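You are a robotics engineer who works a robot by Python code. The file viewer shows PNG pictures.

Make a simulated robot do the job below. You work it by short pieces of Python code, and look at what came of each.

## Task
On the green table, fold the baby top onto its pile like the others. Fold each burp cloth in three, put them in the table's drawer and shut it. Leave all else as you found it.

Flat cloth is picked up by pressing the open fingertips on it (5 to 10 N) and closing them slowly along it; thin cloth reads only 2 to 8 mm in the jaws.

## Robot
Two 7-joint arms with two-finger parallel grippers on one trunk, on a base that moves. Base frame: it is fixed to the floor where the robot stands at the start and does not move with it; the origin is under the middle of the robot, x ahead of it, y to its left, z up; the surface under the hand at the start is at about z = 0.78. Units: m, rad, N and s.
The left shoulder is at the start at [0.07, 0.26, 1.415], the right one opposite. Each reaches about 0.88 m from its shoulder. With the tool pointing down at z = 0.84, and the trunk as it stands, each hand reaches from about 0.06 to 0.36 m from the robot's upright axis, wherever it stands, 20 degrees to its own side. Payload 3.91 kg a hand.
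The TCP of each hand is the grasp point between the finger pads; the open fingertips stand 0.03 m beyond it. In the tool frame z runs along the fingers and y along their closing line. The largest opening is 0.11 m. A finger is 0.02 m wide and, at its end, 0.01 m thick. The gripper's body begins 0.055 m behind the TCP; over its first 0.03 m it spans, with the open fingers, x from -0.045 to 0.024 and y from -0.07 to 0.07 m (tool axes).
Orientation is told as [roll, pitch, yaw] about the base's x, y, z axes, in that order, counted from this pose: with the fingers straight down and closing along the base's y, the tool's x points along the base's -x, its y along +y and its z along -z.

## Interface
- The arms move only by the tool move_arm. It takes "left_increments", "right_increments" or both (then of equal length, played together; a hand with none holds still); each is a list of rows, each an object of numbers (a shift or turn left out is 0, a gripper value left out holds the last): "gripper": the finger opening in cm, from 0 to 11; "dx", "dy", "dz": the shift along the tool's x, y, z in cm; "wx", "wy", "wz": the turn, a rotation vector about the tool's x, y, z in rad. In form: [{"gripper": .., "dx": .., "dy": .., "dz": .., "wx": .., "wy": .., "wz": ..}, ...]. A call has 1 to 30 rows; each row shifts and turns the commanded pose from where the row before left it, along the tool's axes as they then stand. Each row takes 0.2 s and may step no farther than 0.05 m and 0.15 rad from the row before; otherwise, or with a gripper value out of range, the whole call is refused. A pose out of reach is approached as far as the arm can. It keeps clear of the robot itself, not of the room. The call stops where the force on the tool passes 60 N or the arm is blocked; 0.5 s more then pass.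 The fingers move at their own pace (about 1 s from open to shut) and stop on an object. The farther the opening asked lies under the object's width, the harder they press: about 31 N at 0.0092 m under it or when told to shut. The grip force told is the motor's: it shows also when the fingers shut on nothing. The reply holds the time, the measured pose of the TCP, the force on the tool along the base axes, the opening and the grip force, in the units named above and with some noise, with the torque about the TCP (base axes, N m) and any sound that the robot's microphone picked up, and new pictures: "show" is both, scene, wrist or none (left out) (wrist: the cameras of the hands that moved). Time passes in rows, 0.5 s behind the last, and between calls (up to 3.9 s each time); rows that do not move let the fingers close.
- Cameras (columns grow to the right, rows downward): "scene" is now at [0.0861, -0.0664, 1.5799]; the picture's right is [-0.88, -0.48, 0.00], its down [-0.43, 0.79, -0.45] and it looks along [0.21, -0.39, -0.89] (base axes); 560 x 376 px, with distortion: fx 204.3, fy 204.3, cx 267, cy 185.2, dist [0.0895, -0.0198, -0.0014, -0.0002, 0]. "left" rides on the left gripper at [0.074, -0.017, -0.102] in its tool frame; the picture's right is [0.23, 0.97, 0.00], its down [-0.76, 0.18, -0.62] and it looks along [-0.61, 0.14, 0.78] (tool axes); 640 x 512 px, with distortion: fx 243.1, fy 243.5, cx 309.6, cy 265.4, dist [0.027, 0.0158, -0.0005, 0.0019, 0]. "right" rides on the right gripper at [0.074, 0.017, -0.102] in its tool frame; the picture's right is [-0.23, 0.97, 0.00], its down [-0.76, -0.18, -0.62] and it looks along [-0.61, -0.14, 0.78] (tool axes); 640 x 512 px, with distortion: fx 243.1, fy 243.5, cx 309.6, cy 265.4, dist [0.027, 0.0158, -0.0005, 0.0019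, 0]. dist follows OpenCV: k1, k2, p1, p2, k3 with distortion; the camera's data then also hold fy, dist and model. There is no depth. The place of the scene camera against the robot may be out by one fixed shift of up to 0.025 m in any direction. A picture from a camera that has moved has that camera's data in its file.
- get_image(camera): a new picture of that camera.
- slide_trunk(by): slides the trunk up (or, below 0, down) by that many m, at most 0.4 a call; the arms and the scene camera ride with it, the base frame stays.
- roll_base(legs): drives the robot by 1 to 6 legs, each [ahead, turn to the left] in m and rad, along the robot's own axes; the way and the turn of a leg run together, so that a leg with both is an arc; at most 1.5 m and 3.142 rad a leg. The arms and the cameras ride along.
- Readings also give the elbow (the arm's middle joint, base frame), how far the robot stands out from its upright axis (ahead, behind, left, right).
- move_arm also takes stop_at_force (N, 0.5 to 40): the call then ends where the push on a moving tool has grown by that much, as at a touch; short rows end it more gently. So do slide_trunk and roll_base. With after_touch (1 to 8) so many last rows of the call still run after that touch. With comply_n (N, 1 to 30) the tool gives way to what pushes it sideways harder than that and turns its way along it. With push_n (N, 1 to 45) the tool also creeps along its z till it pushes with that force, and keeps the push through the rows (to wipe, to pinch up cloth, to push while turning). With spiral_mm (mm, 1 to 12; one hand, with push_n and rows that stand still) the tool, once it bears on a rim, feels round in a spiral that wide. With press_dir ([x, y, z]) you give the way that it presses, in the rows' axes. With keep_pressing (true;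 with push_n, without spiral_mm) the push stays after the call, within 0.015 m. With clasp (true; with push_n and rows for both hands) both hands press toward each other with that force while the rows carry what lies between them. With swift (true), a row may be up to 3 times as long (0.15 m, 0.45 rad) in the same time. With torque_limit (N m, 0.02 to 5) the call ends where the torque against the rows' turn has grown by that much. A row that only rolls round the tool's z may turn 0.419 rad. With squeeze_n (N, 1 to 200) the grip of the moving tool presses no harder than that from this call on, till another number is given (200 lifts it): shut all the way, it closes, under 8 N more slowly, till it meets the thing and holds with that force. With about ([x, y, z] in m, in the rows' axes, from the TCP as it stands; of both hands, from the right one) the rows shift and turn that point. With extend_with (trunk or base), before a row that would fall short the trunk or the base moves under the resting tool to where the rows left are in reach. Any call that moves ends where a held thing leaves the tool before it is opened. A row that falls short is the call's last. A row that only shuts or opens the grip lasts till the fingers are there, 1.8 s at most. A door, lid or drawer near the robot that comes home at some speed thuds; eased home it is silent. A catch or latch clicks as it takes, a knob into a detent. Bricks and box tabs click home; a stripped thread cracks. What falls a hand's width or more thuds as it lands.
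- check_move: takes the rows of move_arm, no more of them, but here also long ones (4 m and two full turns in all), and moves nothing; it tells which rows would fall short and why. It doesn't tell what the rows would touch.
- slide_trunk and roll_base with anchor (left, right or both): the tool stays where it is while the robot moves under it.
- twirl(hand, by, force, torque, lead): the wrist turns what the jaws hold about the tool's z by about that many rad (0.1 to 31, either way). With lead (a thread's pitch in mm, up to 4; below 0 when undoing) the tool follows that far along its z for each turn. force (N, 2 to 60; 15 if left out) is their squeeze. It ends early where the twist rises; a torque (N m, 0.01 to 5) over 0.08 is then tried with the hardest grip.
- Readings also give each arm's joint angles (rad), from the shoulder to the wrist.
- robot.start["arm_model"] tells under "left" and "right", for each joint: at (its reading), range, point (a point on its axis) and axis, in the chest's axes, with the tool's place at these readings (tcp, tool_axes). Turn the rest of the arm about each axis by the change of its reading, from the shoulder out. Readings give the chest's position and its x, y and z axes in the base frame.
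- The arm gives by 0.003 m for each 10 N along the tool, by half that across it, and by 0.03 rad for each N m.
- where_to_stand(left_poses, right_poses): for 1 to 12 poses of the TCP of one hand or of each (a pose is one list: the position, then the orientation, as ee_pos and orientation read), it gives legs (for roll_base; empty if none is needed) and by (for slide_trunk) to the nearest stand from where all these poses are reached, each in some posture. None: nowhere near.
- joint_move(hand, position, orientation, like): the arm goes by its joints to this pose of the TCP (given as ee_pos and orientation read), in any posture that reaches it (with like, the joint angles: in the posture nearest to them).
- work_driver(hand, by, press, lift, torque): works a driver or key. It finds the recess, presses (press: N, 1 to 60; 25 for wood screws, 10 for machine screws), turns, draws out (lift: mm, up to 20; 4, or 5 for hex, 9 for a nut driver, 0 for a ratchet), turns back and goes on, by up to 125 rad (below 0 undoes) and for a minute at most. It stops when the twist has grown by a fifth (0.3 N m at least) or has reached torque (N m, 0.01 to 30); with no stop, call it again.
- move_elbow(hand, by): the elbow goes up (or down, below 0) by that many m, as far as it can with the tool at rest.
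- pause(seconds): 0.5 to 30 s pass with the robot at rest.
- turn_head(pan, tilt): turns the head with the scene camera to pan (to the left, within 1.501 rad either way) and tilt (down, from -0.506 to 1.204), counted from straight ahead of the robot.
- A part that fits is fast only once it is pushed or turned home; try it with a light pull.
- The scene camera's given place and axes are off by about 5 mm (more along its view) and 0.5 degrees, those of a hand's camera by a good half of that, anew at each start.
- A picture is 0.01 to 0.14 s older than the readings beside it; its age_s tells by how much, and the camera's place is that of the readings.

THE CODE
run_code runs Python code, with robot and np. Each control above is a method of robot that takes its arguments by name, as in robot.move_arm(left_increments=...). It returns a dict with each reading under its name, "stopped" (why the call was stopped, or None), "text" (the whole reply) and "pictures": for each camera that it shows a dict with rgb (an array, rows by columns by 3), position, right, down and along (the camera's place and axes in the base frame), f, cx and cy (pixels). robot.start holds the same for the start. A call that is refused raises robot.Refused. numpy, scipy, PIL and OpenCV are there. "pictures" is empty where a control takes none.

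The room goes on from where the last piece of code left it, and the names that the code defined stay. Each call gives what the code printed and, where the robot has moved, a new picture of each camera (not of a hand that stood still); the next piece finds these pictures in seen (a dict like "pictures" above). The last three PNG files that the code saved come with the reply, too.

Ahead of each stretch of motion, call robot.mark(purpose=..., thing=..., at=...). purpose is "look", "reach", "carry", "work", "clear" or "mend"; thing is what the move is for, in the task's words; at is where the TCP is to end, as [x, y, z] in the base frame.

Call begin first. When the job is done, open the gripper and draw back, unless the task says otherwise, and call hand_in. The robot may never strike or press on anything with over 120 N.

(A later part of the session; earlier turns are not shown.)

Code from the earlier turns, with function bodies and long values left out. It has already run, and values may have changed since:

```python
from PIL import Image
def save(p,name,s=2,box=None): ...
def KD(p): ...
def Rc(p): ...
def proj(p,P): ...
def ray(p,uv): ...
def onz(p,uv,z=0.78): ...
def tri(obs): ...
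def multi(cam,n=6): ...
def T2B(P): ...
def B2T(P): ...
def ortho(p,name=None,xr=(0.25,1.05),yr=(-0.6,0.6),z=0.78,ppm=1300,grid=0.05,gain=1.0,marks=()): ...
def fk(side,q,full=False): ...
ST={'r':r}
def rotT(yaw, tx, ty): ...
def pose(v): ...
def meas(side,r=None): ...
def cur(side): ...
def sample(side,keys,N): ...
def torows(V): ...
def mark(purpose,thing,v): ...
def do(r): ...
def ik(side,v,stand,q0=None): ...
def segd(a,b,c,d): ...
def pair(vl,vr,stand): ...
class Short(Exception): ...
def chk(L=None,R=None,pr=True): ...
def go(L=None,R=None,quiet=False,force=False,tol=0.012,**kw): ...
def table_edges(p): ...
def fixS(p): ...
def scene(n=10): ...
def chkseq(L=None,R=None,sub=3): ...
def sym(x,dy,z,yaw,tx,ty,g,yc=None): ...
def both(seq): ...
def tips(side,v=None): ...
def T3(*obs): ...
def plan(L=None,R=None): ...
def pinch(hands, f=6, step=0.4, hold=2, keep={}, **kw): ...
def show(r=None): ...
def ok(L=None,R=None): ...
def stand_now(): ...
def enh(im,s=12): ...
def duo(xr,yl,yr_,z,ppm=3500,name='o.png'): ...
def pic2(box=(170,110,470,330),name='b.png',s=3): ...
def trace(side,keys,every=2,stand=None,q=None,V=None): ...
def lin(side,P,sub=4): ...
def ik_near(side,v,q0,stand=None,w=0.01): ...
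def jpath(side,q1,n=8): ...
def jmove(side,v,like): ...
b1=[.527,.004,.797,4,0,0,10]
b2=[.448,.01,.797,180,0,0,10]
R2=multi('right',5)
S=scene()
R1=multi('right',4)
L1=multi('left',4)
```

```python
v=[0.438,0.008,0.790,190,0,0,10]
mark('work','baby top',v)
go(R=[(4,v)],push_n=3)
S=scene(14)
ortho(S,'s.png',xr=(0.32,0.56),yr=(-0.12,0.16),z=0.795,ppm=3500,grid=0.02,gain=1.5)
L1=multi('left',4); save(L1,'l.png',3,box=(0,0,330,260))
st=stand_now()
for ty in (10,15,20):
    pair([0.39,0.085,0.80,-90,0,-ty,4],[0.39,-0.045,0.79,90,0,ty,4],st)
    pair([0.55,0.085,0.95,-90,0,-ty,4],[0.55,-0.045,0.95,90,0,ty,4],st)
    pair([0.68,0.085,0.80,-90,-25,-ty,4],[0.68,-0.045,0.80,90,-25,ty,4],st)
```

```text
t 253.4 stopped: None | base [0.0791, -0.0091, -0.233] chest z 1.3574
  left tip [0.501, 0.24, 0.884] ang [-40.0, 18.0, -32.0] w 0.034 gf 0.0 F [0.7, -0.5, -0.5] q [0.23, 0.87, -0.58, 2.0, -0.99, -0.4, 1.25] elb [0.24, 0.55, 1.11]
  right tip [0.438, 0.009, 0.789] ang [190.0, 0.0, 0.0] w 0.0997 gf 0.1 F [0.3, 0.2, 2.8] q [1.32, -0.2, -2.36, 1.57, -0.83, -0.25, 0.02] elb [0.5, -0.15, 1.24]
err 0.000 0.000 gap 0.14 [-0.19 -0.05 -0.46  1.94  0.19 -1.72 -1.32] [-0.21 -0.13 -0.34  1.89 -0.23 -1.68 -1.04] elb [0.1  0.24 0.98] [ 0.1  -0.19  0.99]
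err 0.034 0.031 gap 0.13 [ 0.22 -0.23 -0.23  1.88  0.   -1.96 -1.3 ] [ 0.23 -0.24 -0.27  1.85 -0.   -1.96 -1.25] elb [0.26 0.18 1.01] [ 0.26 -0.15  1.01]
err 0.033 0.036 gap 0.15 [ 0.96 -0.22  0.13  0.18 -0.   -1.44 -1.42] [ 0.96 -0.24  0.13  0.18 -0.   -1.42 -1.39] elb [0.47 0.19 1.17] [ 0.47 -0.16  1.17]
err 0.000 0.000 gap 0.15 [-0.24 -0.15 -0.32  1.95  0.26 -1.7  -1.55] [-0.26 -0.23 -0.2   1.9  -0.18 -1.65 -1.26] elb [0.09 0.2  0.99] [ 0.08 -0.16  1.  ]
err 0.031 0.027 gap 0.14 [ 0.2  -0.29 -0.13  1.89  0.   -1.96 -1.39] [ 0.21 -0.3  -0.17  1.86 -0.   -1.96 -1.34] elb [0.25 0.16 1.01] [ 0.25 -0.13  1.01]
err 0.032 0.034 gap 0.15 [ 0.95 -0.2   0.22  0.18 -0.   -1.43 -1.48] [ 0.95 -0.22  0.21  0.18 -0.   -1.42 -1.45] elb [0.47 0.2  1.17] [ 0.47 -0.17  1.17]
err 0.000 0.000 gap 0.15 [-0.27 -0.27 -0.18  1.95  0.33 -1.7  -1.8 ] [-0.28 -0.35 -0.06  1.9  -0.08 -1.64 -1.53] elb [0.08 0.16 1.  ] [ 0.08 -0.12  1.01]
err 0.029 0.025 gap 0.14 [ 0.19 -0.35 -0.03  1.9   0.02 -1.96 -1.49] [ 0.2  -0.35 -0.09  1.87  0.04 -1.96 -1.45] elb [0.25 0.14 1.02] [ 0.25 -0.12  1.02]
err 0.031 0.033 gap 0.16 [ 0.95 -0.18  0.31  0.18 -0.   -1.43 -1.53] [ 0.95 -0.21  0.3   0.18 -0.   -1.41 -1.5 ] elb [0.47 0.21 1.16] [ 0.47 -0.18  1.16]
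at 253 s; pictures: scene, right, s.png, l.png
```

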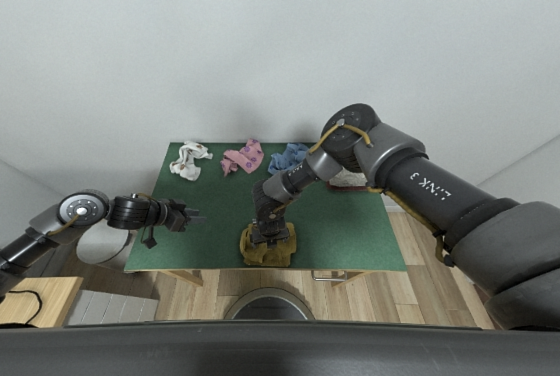

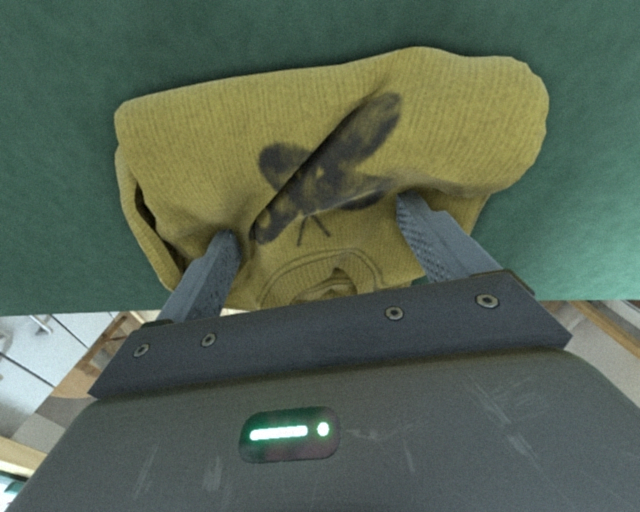

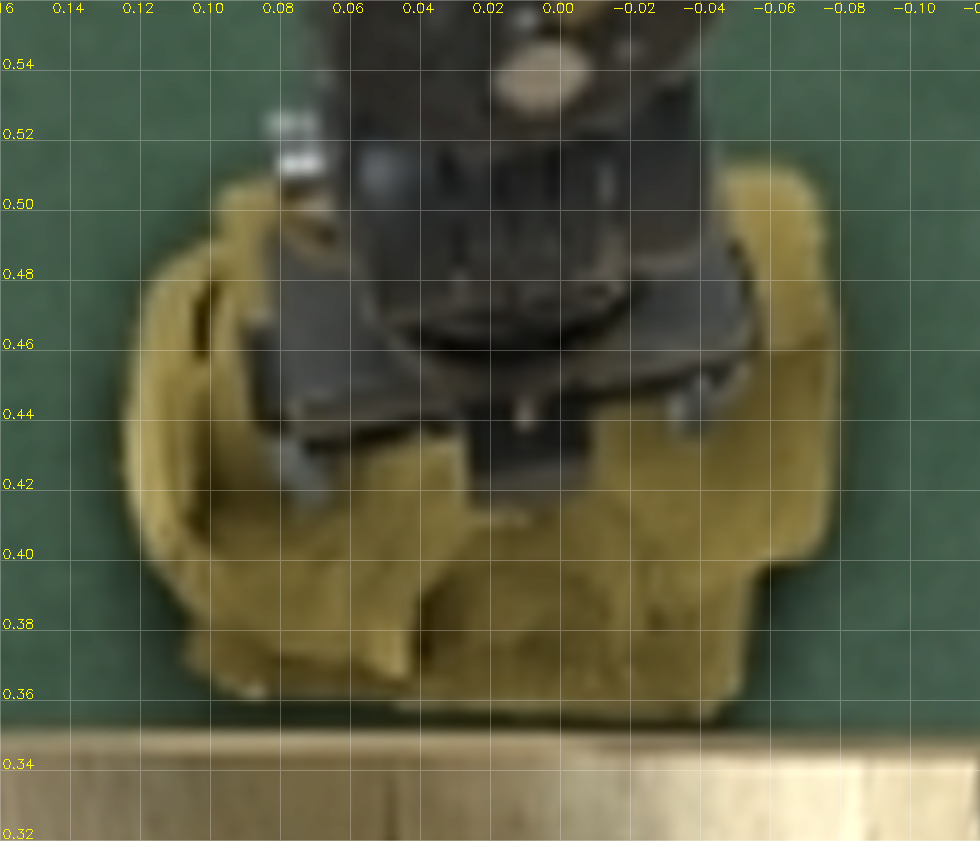

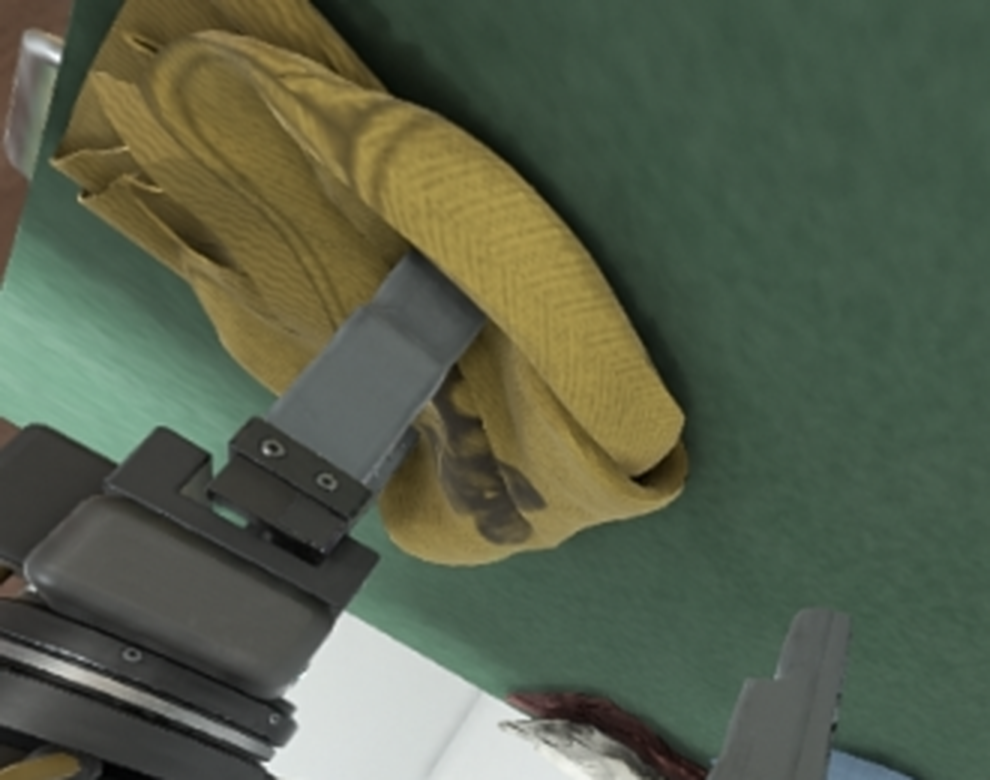

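```python
KR=[(2,[0.438,0.005,0.825,190,0,0,10]),(6,[0.425,-0.04,0.86,140,0,8,7]),(12,[0.405,-0.06,0.845,90,0,15,4])]
KL=[(5,[0.45,0.19,0.88,-60,8,-24,4]),(12,[0.39,0.08,0.85,-90,0,-15,4])]
chk(KL,KR)
KR2=KR+[(14,[0.405,-0.06,0.79,90,0,15,4]),(18,[0.45,-0.055,0.90,90,0,15,4]),(22,[0.55,-0.05,0.92,90,-5,15,4]),(28,[0.68,-0.045,0.80,90,-20,15,4])]
KL2=KL+[(14,[0.39,0.08,0.79,-90,0,-15,4]),(18,[0.45,0.085,0.90,-90,0,-15,4]),(22,[0.55,0.09,0.92,-90,-5,-15,4]),(28,[0.68,0.095,0.80,-90,-20,-15,4])]
trace('right',KR2,3); trace('left',KL2,3)
chkseq([v for t,v in KL2[1:]],[v for t,v in KR2[2:]],sub=3)
```

```text
CHECK: every row is in reach
needs 56 rows
0 [0.44, 0.01, 0.79] [190.0, 0.0, 0.0] [1.14, -0.06, -2.04, 1.52, -1.11, -0.41, -0.16] elb [0.48, -0.2, 1.19] err 0.000
3 [0.44, 0.01, 0.82] [190.0, 0.0, 0.0] [1.01, 0.01, -1.73, 1.56, -1.4, -0.56, -0.21] elb [0.47, -0.22, 1.15] err 0.000
6 [0.44, -0.0, 0.84] [184.0, 0.0, 1.0] [1.02, 0.05, -1.68, 1.65, -1.47, -0.56, -0.04] elb [0.47, -0.24, 1.16] err 0.000
9 [0.43, -0.02, 0.85] [162.0, 0.0, 5.0] [1.02, 0.16, -1.63, 1.81, -1.47, -0.57, 0.36] elb [0.47, -0.28, 1.16] err 0.000
12 [0.42, -0.04, 0.86] [140.0, 0.0, 8.0] [0.98, 0.25, -1.58, 1.9, -1.45, -0.6, 0.71] elb [0.46, -0.31, 1.15] err 0.000
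15 [0.42, -0.05, 0.86] [124.0, 0.0, 10.0] [0.94, 0.3, -1.54, 1.95, -1.43, -0.62, 0.94] elb [0.45, -0.33, 1.14] err 0.000
18 [0.41, -0.05, 0.86] [107.0, 0.0, 13.0] [0.9, 0.36, -1.51, 1.98, -1.4, -0.64, 1.17] elb [0.44, -0.35, 1.13] err 0.000
21 [0.41, -0.06, 0.85] [95.0, 0.0, 14.0] [0.85, 0.4, -1.48, 2.0, -1.36, -0.66, 1.32] elb [0.42, -0.37, 1.12] err 0.000
24 [0.4, -0.06, 0.84] [90.0, 0.0, 15.0] [0.83, 0.41, -1.47, 1.99, -1.33, -0.68, 1.36] elb [0.42, -0.37, 1.12] err 0.000
27 [0.4, -0.06, 0.8] [90.0, 0.0, 15.0] [0.74, 0.42, -1.48, 1.85, -1.16, -0.71, 1.13] elb [0.39, -0.38, 1.1] err 0.000
30 [0.41, -0.06, 0.81] [90.0, 0.0, 15.0] [0.76, 0.42, -1.48, 1.86, -1.19, -0.7, 1.16] elb [0.4, -0.38, 1.1] err 0.000
33 [0.43, -0.06, 0.86] [90.0, 0.0, 15.0] [0.88, 0.4, -1.45, 1.97, -1.35, -0.62, 1.37] elb [0.43, -0.37, 1.13] err 0.000
36 [0.45, -0.06, 0.9] [90.0, 0.0, 15.0] [0.98, 0.39, -1.42, 2.0, -1.43, -0.52, 1.46] elb [0.45, -0.36, 1.16] err 0.000
39 [0.48, -0.05, 0.91] [90.0, -1.0, 15.0] [1.03, 0.38, -1.39, 1.9, -1.43, -0.43, 1.38] elb [0.46, -0.36, 1.17] err 0.000
42 [0.52, -0.05, 0.92] [90.0, -3.0, 15.0] [1.08, 0.35, -1.36, 1.72, -1.42, -0.32, 1.25] elb [0.47, -0.35, 1.19] err 0.000
45 [0.56, -0.05, 0.92] [90.0, -6.0, 15.0] [1.12, 0.3, -1.36, 1.5, -1.41, -0.22, 1.09] elb [0.49, -0.33, 1.2] err 0.000
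48 [0.6, -0.05, 0.89] [90.0, -10.0, 15.0] [1.16, 0.19, -1.42, 1.09, -1.36, -0.08, 0.83] elb [0.5, -0.29, 1.21] err 0.000
51 [0.65, -0.05, 0.85] [90.0, -15.0, 15.0] [1.28, -0.1, -2.19, 0.55, -0.97, 0.69, 0.85] elb [0.5, -0.19, 1.23] err 0.000
54 [0.67, -0.05, 0.81] [90.0, -19.0, 15.0] [1.19, -0.19, -2.57, 0.32, -0.59, 1.0, 1.14] elb [0.48, -0.16, 1.2] err 0.021
0 [0.5, 0.24, 0.88] [-40.0, 18.0, -32.0] [0.24, 0.87, -0.59, 1.99, -0.99, -0.4, 1.25] elb [0.24, 0.55, 1.11] err 0.000
3 [0.47, 0.22, 0.88] [-50.0, 13.0, -28.0] [0.34, 0.82, -0.69, 2.06, -1.15, -0.51, 1.29] elb [0.26, 0.53, 1.11] err 0.000
6 [0.44, 0.18, 0.88] [-65.0, 6.0, -22.0] [0.47, 0.69, -0.85, 2.12, -1.4, -0.63, 1.37] elb [0.31, 0.49, 1.09] err 0.000
9 [0.41, 0.11, 0.87] [-81.0, 2.0, -17.0] [0.7, 0.52, -1.23, 2.12, -1.47, -0.69, 1.46] elb [0.38, 0.43, 1.1] err 0.000
12 [0.39, 0.08, 0.85] [-90.0, 0.0, -15.0] [0.75, 0.4, -1.37, 2.03, -1.45, -0.72, 1.41] elb [0.4, 0.39, 1.1] err 0.000
15 [0.4, 0.08, 0.81] [-90.0, 0.0, -15.0] [0.67, 0.42, -1.38, 1.89, -1.27, -0.75, 1.15] elb [0.38, 0.4, 1.08] err 0.000
18 [0.45, 0.08, 0.9] [-90.0, 0.0, -15.0] [0.95, 0.41, -1.37, 2.01, -1.47, -0.52, 1.44] elb [0.44, 0.39, 1.15] err 0.000
21 [0.52, 0.09, 0.92] [-90.0, -3.0, -15.0] [1.05, 0.39, -1.3, 1.73, -1.45, -0.33, 1.21] elb [0.47, 0.38, 1.18] err 0.000
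24 [0.6, 0.09, 0.89] [-90.0, -10.0, -15.0] [1.14, 0.24, -1.37, 1.12, -1.39, -0.11, 0.8] elb [0.49, 0.33, 1.21] err 0.000
27 [0.67, 0.09, 0.81] [-90.0, -19.0, -15.0] [1.2, -0.15, -2.57, 0.33, -0.61, 1.01, 1.08] elb [0.49, 0.2, 1.2] err 0.018
CHECK: left hand would fall short: row 15 (row 15: joint 3 at its end (1 is at the shoulder); short by 0.031 m and 0.052 rad; the last pose is in reach with the trunk moved by -0.05 m; with extend_with the robot looks for a place from which the rows are in reach)
right hand would fall short: row 15 (row 15: joint 3 at its end (1 is at the shoulder); short by 0.036 m and 0.035 rad; the last pose is in reach with the trunk moved by -0.2 m; with extend_with the robot looks for a place from which the rows are in reach)
at 253 s; pictures: scene
```

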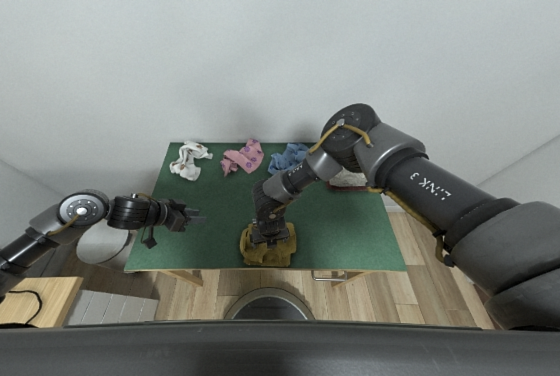

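```python
print([l for l in ST['r']['text'].split('\n') if l.startswith('stands out')])
for zc in (1.30,1.25,1.20):
    print('zc',zc)
    st=(0.079,0.009,0,zc)
    for v in ([0.39,0.08,0.79,-90,0,-15],[0.55,0.09,0.92,-90,-5,-15],[0.68,0.095,0.80,-90,-20,-15],[0.70,0.095,0.783,-90,0,-15],[0.37,0.095,0.80,-90,35,-15]):
        q,e=ik_near('left',v,[0.75,0.4,-1.37,2.03,-1.45,-0.72,1.41],stand=st); print(v,q.round(2),round(e,3))
```

```text
['stands out: [0.48, 0.28, 0.62, 0.33]']
zc 1.3
[0.39, 0.08, 0.79, -90, 0, -15] [ 0.74  0.4  -1.37  2.03 -1.44 -0.72  1.39] 0.0
[0.55, 0.09, 0.92, -90, -5, -15] [ 1.23  0.38 -1.36  1.72 -1.47 -0.15  1.27] 0.0
[0.68, 0.095, 0.8, -90, -20, -15] [ 1.29 -0.14 -2.57  0.39 -0.68  1.08  1.06] 0.011
[0.7, 0.095, 0.783, -90, 0, -15] [ 1.21  0.07 -1.72  0.64 -1.04  0.13  0.59] 0.0
[0.37, 0.095, 0.8, -90, 35, -15] [ 0.54  0.39 -1.61  2.22 -1.46 -1.67  1.55] 0.0
zc 1.25
[0.39, 0.08, 0.79, -90, 0, -15] [ 0.95  0.38 -1.51  2.18 -1.47 -0.61  1.67] 0.0
[0.55, 0.09, 0.92, -90, -5, -15] [ 1.36  0.4  -1.39  1.8  -1.47 -0.03  1.37] 0.0
[0.68, 0.095, 0.8, -90, -20, -15] [ 1.4  -0.13 -2.57  0.49 -0.73  1.13  1.06] 0.0
[0.7, 0.095, 0.783, -90, 0, -15] [ 1.23  0.14 -1.48  0.8  -1.21 -0.05  0.59] 0.0
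[0.37, 0.095, 0.8, -90, 35, -15] [ 0.37  0.5  -1.34  2.4  -1.04 -1.67  0.89] 0.0
zc 1.2
[0.39, 0.08, 0.79, -90, 0, -15] [ 1.14  0.35 -1.58  2.32 -1.47 -0.5   1.89] 0.0
[0.55, 0.09, 0.92, -90, -5, -15] [ 1.49  0.4  -1.41  1.85 -1.47  0.08  1.45] 0.0
[0.68, 0.095, 0.8, -90, -20, -15] [ 1.54 -0.07 -2.46  0.69 -0.81  1.05  1.06] 0.0
[0.7, 0.095, 0.783, -90, 0, -15] [ 1.27  0.18 -1.37  0.91 -1.33 -0.12  0.65] 0.0
[0.37, 0.095, 0.8, -90, 35, -15] [ 1.07  0.32 -2.28  2.51 -0.04 -1.8   0.8 ] 0.005
at 253 s; pictures: none, as the robot has not moved
```

```python
KR=[(2,[0.438,0.005,0.83,190,0,0,10]),(6,[0.425,-0.04,0.90,145,0,8,7]),(13,[0.405,-0.06,0.935,90,0,15,4])]
KL=[(5,[0.46,0.19,0.91,-58,9,-25,4]),(13,[0.39,0.085,0.935,-90,0,-15,4])]
mark('reach','baby top',[0.405,-0.06,0.855,90,0,15])
go(KL,KR,quiet=True)
assert min(cur('left')[2],cur('right')[2])>0.925
do(robot.slide_trunk(by=-0.08))
L1,R1=duo((0.33,0.54),(-0.03,0.15),(-0.11,0.07),0.80,ppm=4000)
im=Image.fromarray(np.hstack([L1['rgb'],R1['rgb']])); im.resize((1792,717),Image.LANCZOS).save('b.png')
```

```text
t 260.3 stopped: None | base [0.0791, -0.0091, -0.233] chest z 1.2782
  left tip [0.39, 0.085, 0.856] ang [-90.0, 0.0, -15.0] w 0.04 gf 0.1 F [0.3, -0.3, -0.1] q [1.16, 0.37, -1.66, 2.3, -1.38, -0.53, 1.84] elb [0.48, 0.38, 1.13]
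  right tip [0.405, -0.06, 0.855] ang [90.0, -0.0, 15.0] w 0.0397 gf 0.0 F [-0.1, 0.2, -0.1] q [1.37, 0.33, -1.93, 2.25, -1.07, -0.48, 1.78] elb [0.51, -0.35, 1.19]
at 260 s; pictures: scene, right, left, o.png, b.png
```

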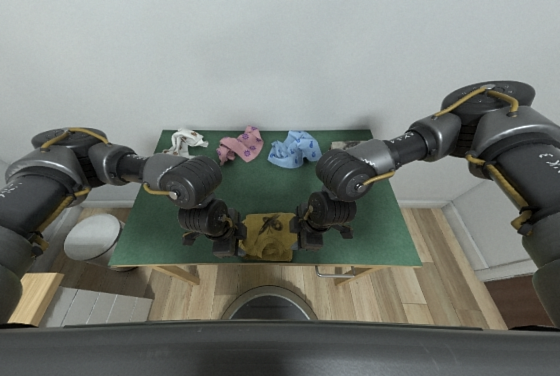

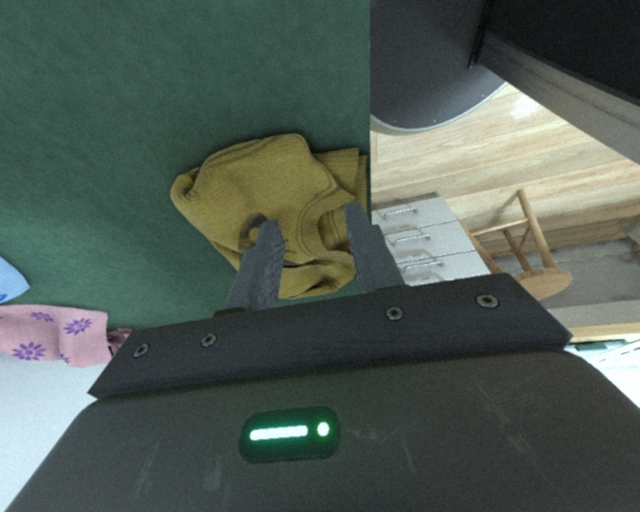

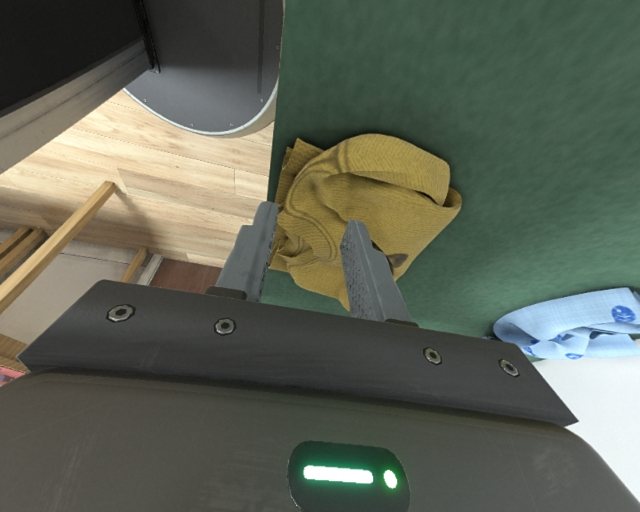

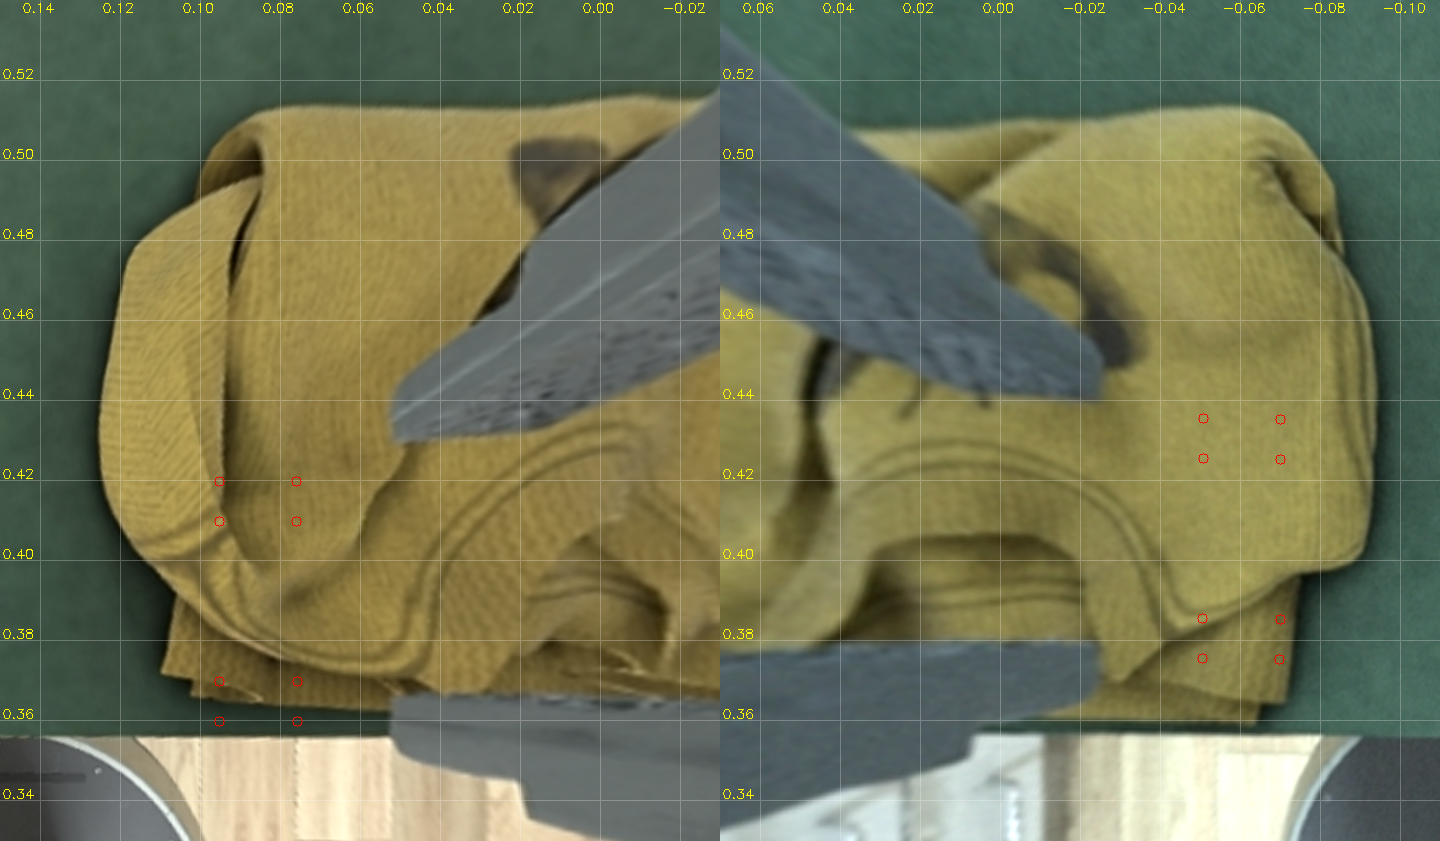

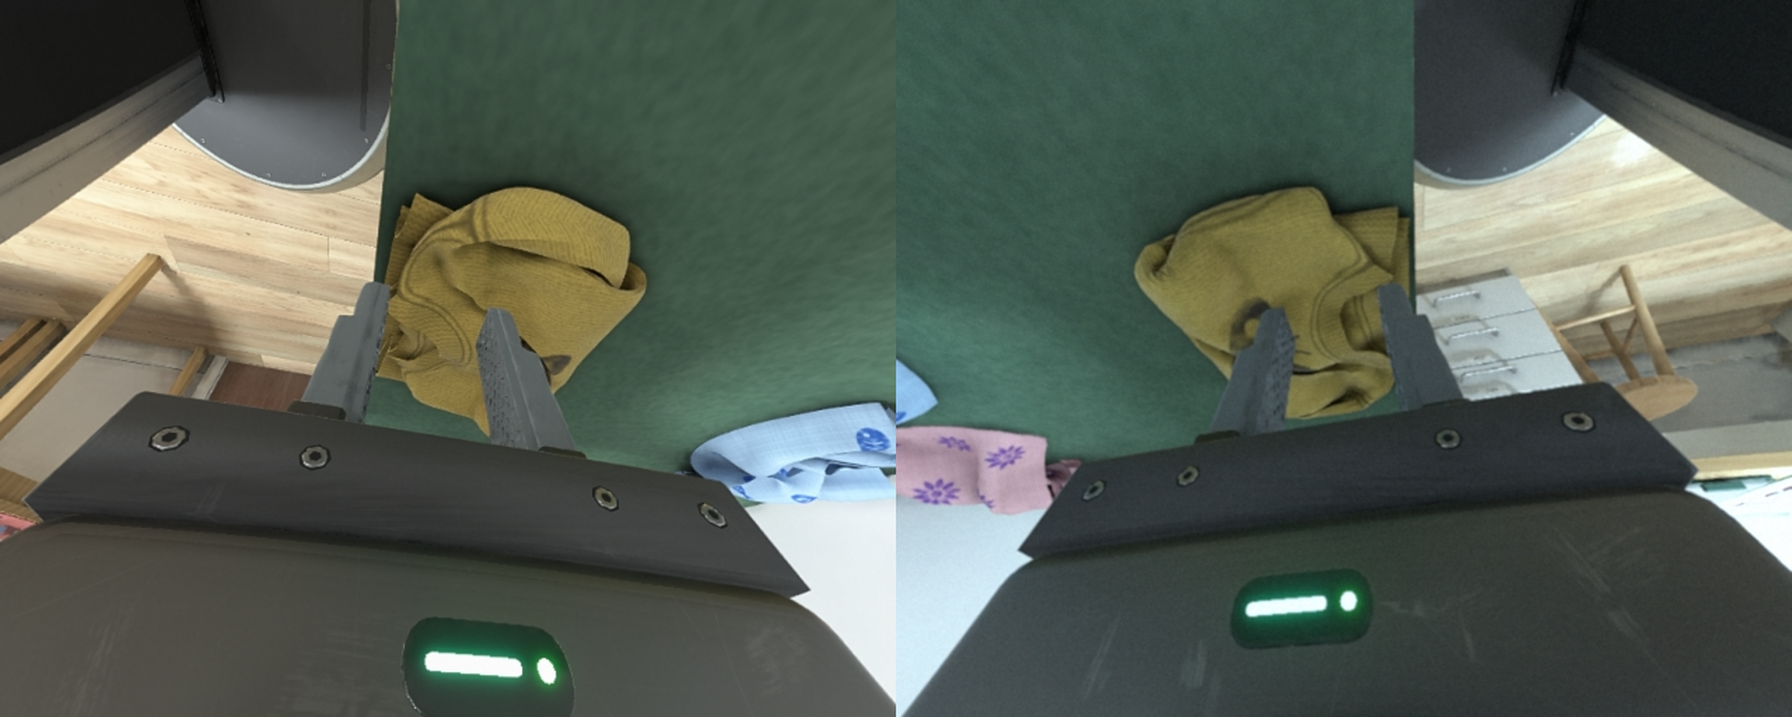

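```python
L1=multi('left',6);R1=multi('right',6)
save(L1,'l.png',6,box=(255,120,475,320)); 
R1b=dict(R1); R1b['rgb']=np.clip(R1['rgb']*1.5,0,255).astype(np.uint8); save(R1b,'r.png',6,box=(160,120,380,320))
S=scene(14); ortho(S,'s.png',xr=(0.32,0.56),yr=(-0.12,0.16),z=0.80,ppm=3500,grid=0.02,gain=1.7)
```

```text
at 260 s; pictures: l.png, r.png, s.png
```

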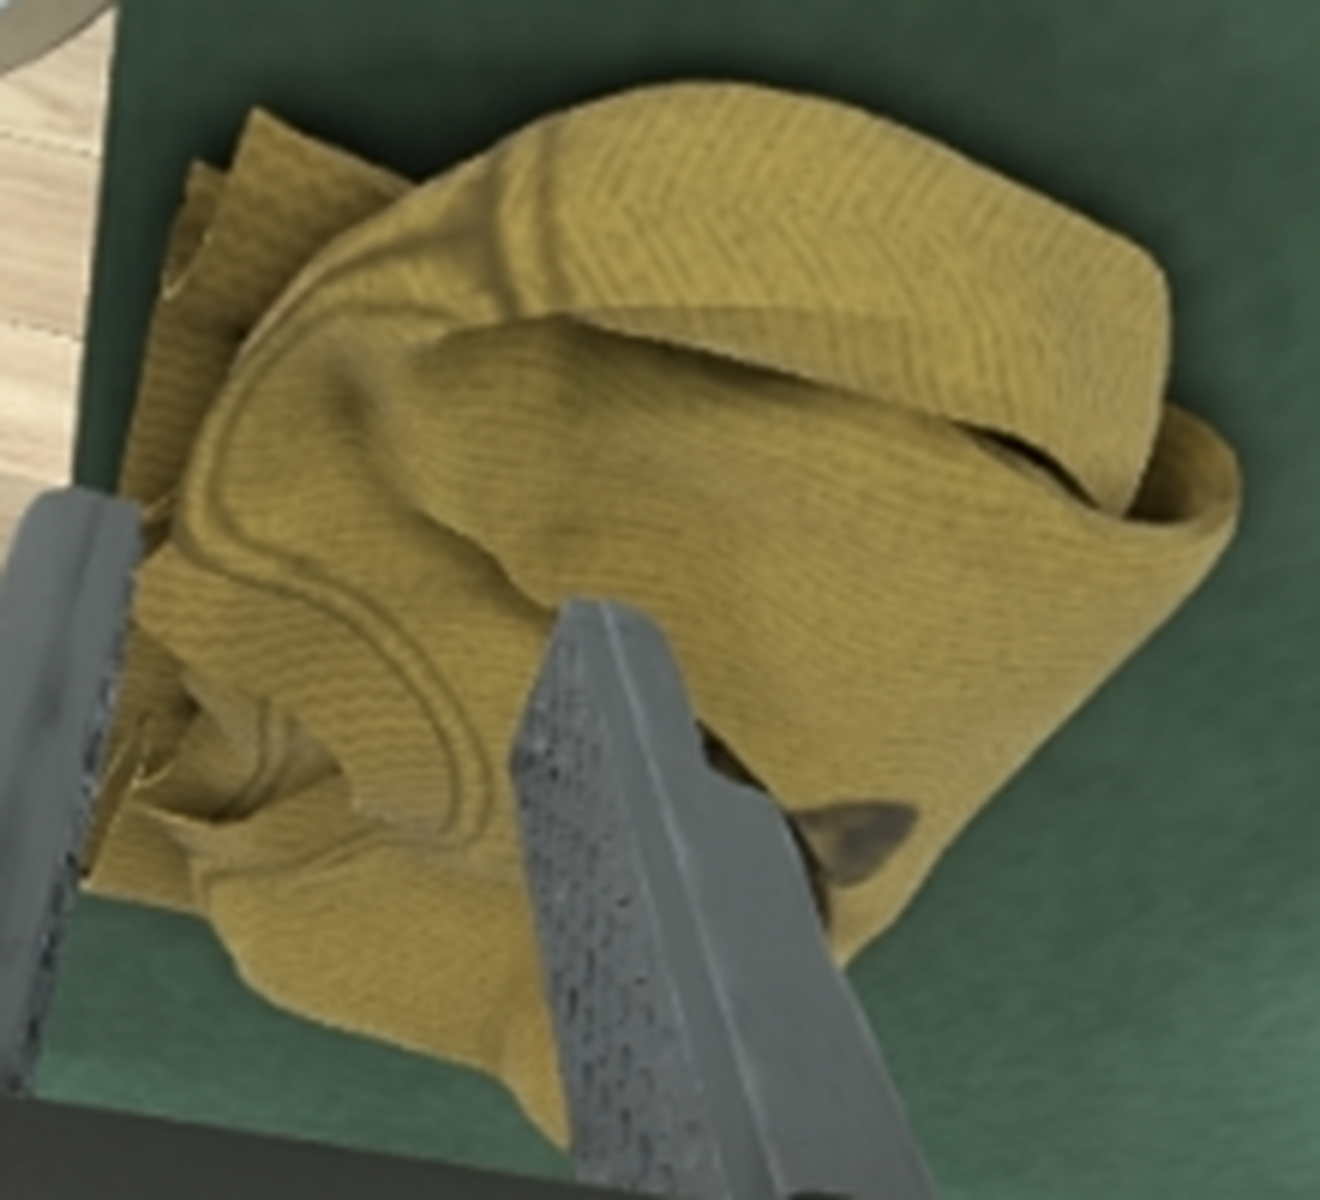

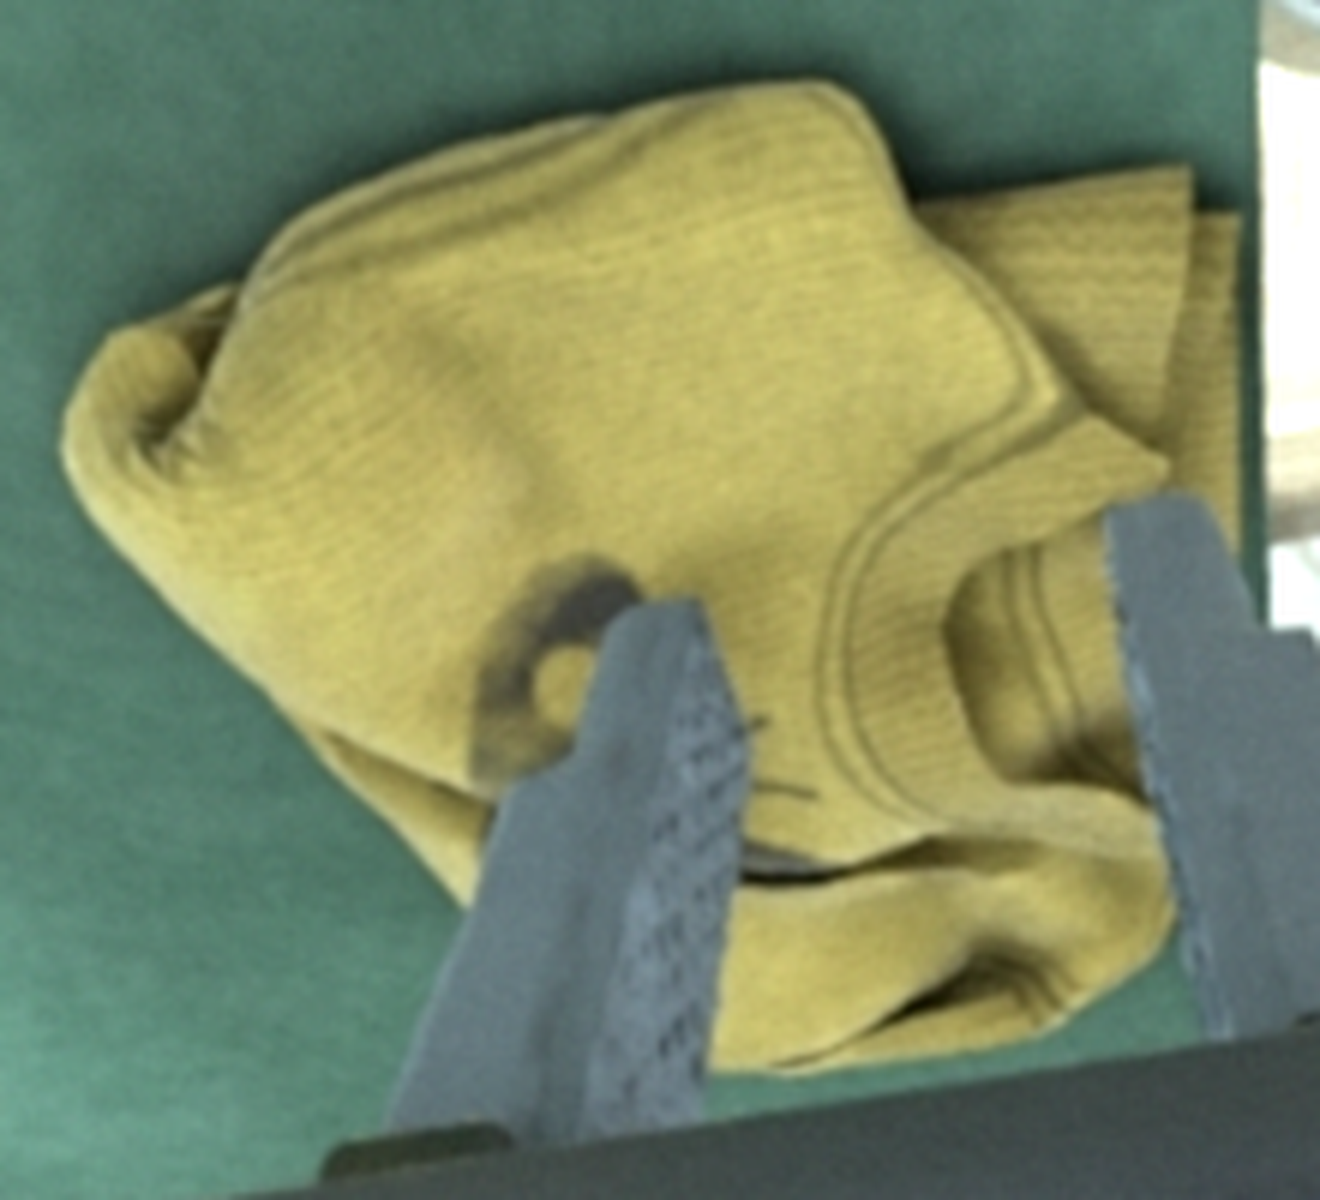

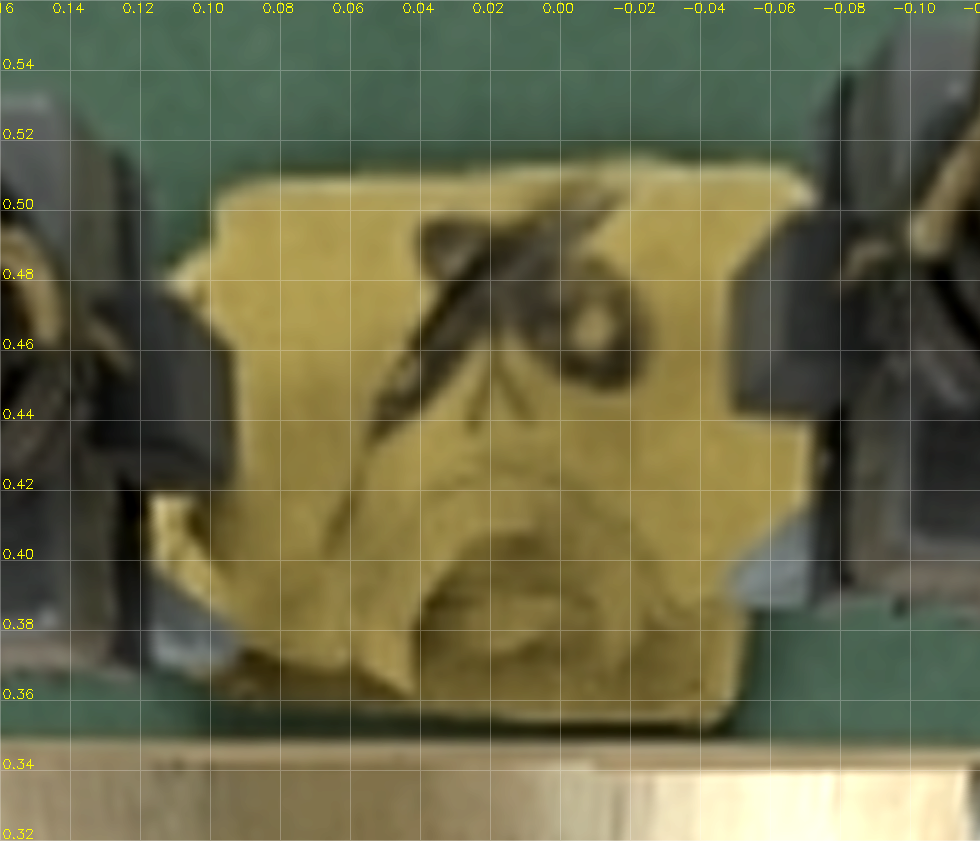

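```python
fl=lambda u,v:(L1,(255+u/6,120+v/6)); fr=lambda u,v:(R1,(160+u/6,120+v/6))
print('R collar pt',T3(fl(130,810),fr(1168,463)))
print('R junction',T3(fl(195,880),fr(1065,410)))
print('R shoulder',T3(fl(250,985),fr(840,85)))
print('L armhole top',T3(fl(490,230),fr(1050,1020)))
print('L junction',T3(fl(185,545),fr(1160,860)))
print('R hem corner',T3(fl(80,885),fr(1240,212)))
print('L sleeve edge',T3(fl(560,315),fr(940,1000)),T3(fl(1000,440),fr(720,1068)))
```

```text
R collar pt (array([ 0.371, -0.025,  0.795]), [[-1.7, -0.2], [-2.1, 0.5]])
R junction (array([ 0.385, -0.04 ,  0.797]), [[-2.2, -0.4], [-3.1, 0.9]])
R shoulder (array([ 0.404, -0.085,  0.79 ]), [[-1.6, -0.4], [-2.9, 1.1]])
L armhole top (array([0.403, 0.105, 0.805]), [[3.4, 1.0], [1.8, -0.6]])
L junction (array([0.376, 0.053, 0.807]), [[2.9, 0.5], [2.3, -0.4]])
R hem corner (array([ 0.361, -0.058,  0.791]), [[-3.5, -0.1], [-5.7, 1.4]])
L sleeve edge (array([0.42 , 0.094, 0.801]), [[8.9, 3.4], [5.2, -2.1]]) (array([0.473, 0.095, 0.808]), [[3.9, 2.0], [2.0, -1.5]])
at 260 s; pictures: none, as the robot has not moved
```

```python
vl=[0.387,0.075,0.796,-90,0,-12,3.6]; vr=[0.397,-0.058,0.794,90,0,12,3.6]
mark('reach','baby top',vr)
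go(L=[(4,vl)],R=[(4,vr)])
L1,R1=pic2(box=(170,110,470,330),name='b.png',s=3)
```

```text
t 261.6 stopped: None | base [0.0791, -0.0091, -0.233] chest z 1.277
  left tip [0.387, 0.075, 0.795] ang [-90.0, -0.0, -12.0] w 0.037 gf 0.1 F [0.2, -0.5, 0.2] q [1.15, 0.3, -1.87, 2.13, -1.18, -0.61, 1.71] elb [0.49, 0.35, 1.12]
  right tip [0.397, -0.058, 0.793] ang [90.0, 0.0, 12.0] w 0.0369 gf 0.1 F [-0.1, 0.6, -0.3] q [1.25, 0.27, -2.0, 2.1, -1.04, -0.56, 1.7] elb [0.5, -0.33, 1.15]
at 262 s; pictures: scene, right, left, b.png
```

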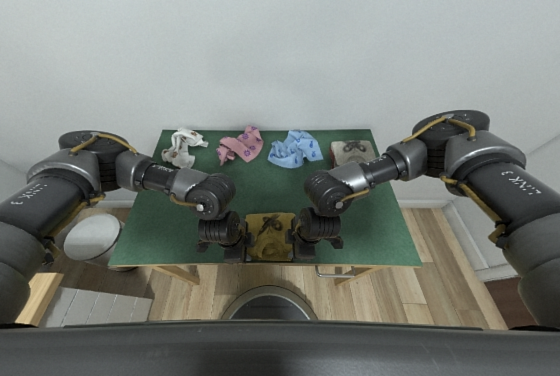

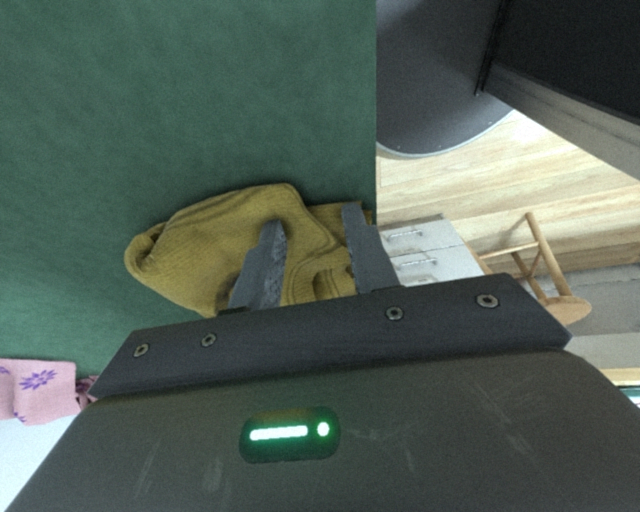

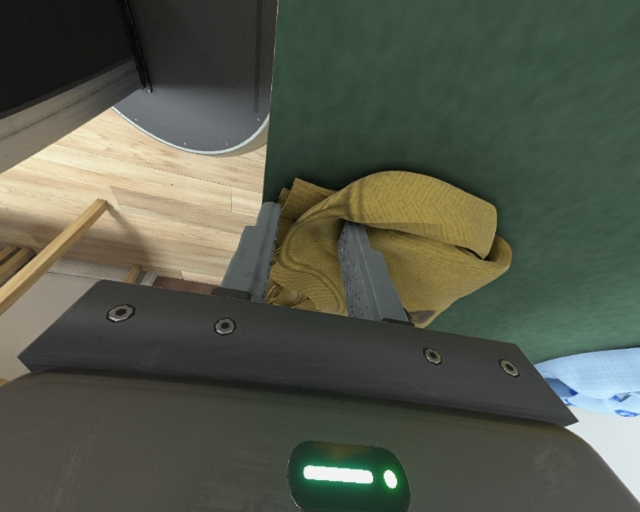

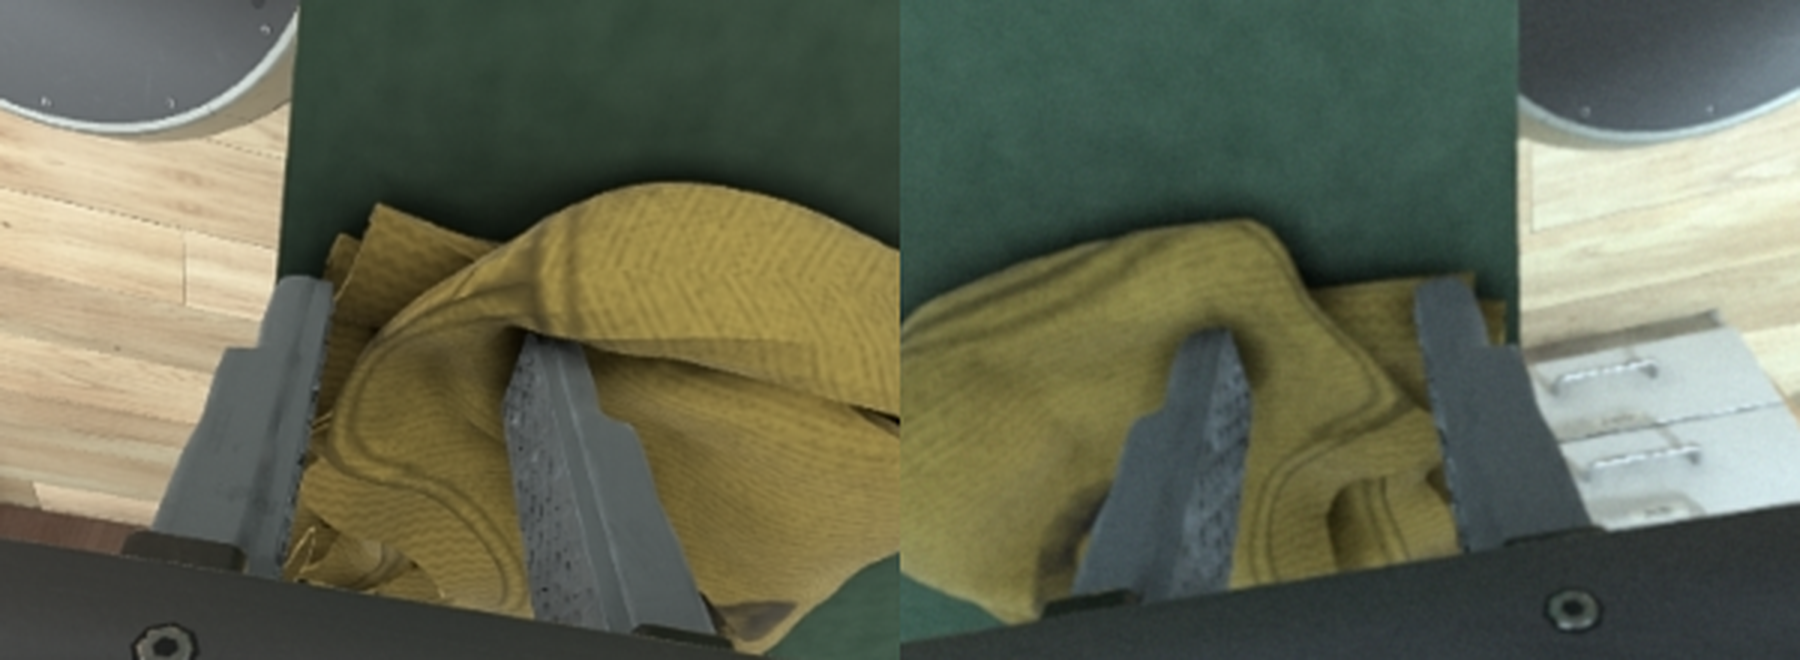

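```python
vl=[0.392,0.075,0.792,-90,0,-12,3.6]; vr=[0.400,-0.058,0.790,90,0,12,3.6]
go(L=[(1,vl)],R=[(1,vr)],quiet=True)
mark('work','baby top',vr)
pinch(['left','right'],f=3.5,step=0.6,keep={'left':(-1,0),'right':(-1,0)})
L1,R1=pic2(box=(170,110,470,330),name='b.png',s=3)
```

```text
t 265.0 stopped: None | base [0.0791, -0.0091, -0.233] chest z 1.277
  left tip [0.376, 0.074, 0.787] ang [-90.0, 0.0, -12.0] w 0.0064 gf 8.6 F [1.6, -0.4, 3.8] q [1.13, 0.28, -1.88, 2.13, -1.19, -0.64, 1.74] elb [0.48, 0.35, 1.11]
  right tip [0.385, -0.057, 0.787] ang [90.0, 0.0, 12.0] w 0.0042 gf 31.1 F [0.6, 0.4, 3.6] q [1.22, 0.27, -2.0, 2.12, -1.04, -0.61, 1.7] elb [0.49, -0.33, 1.14]
at 265 s; pictures: scene, right, left, b.png
```

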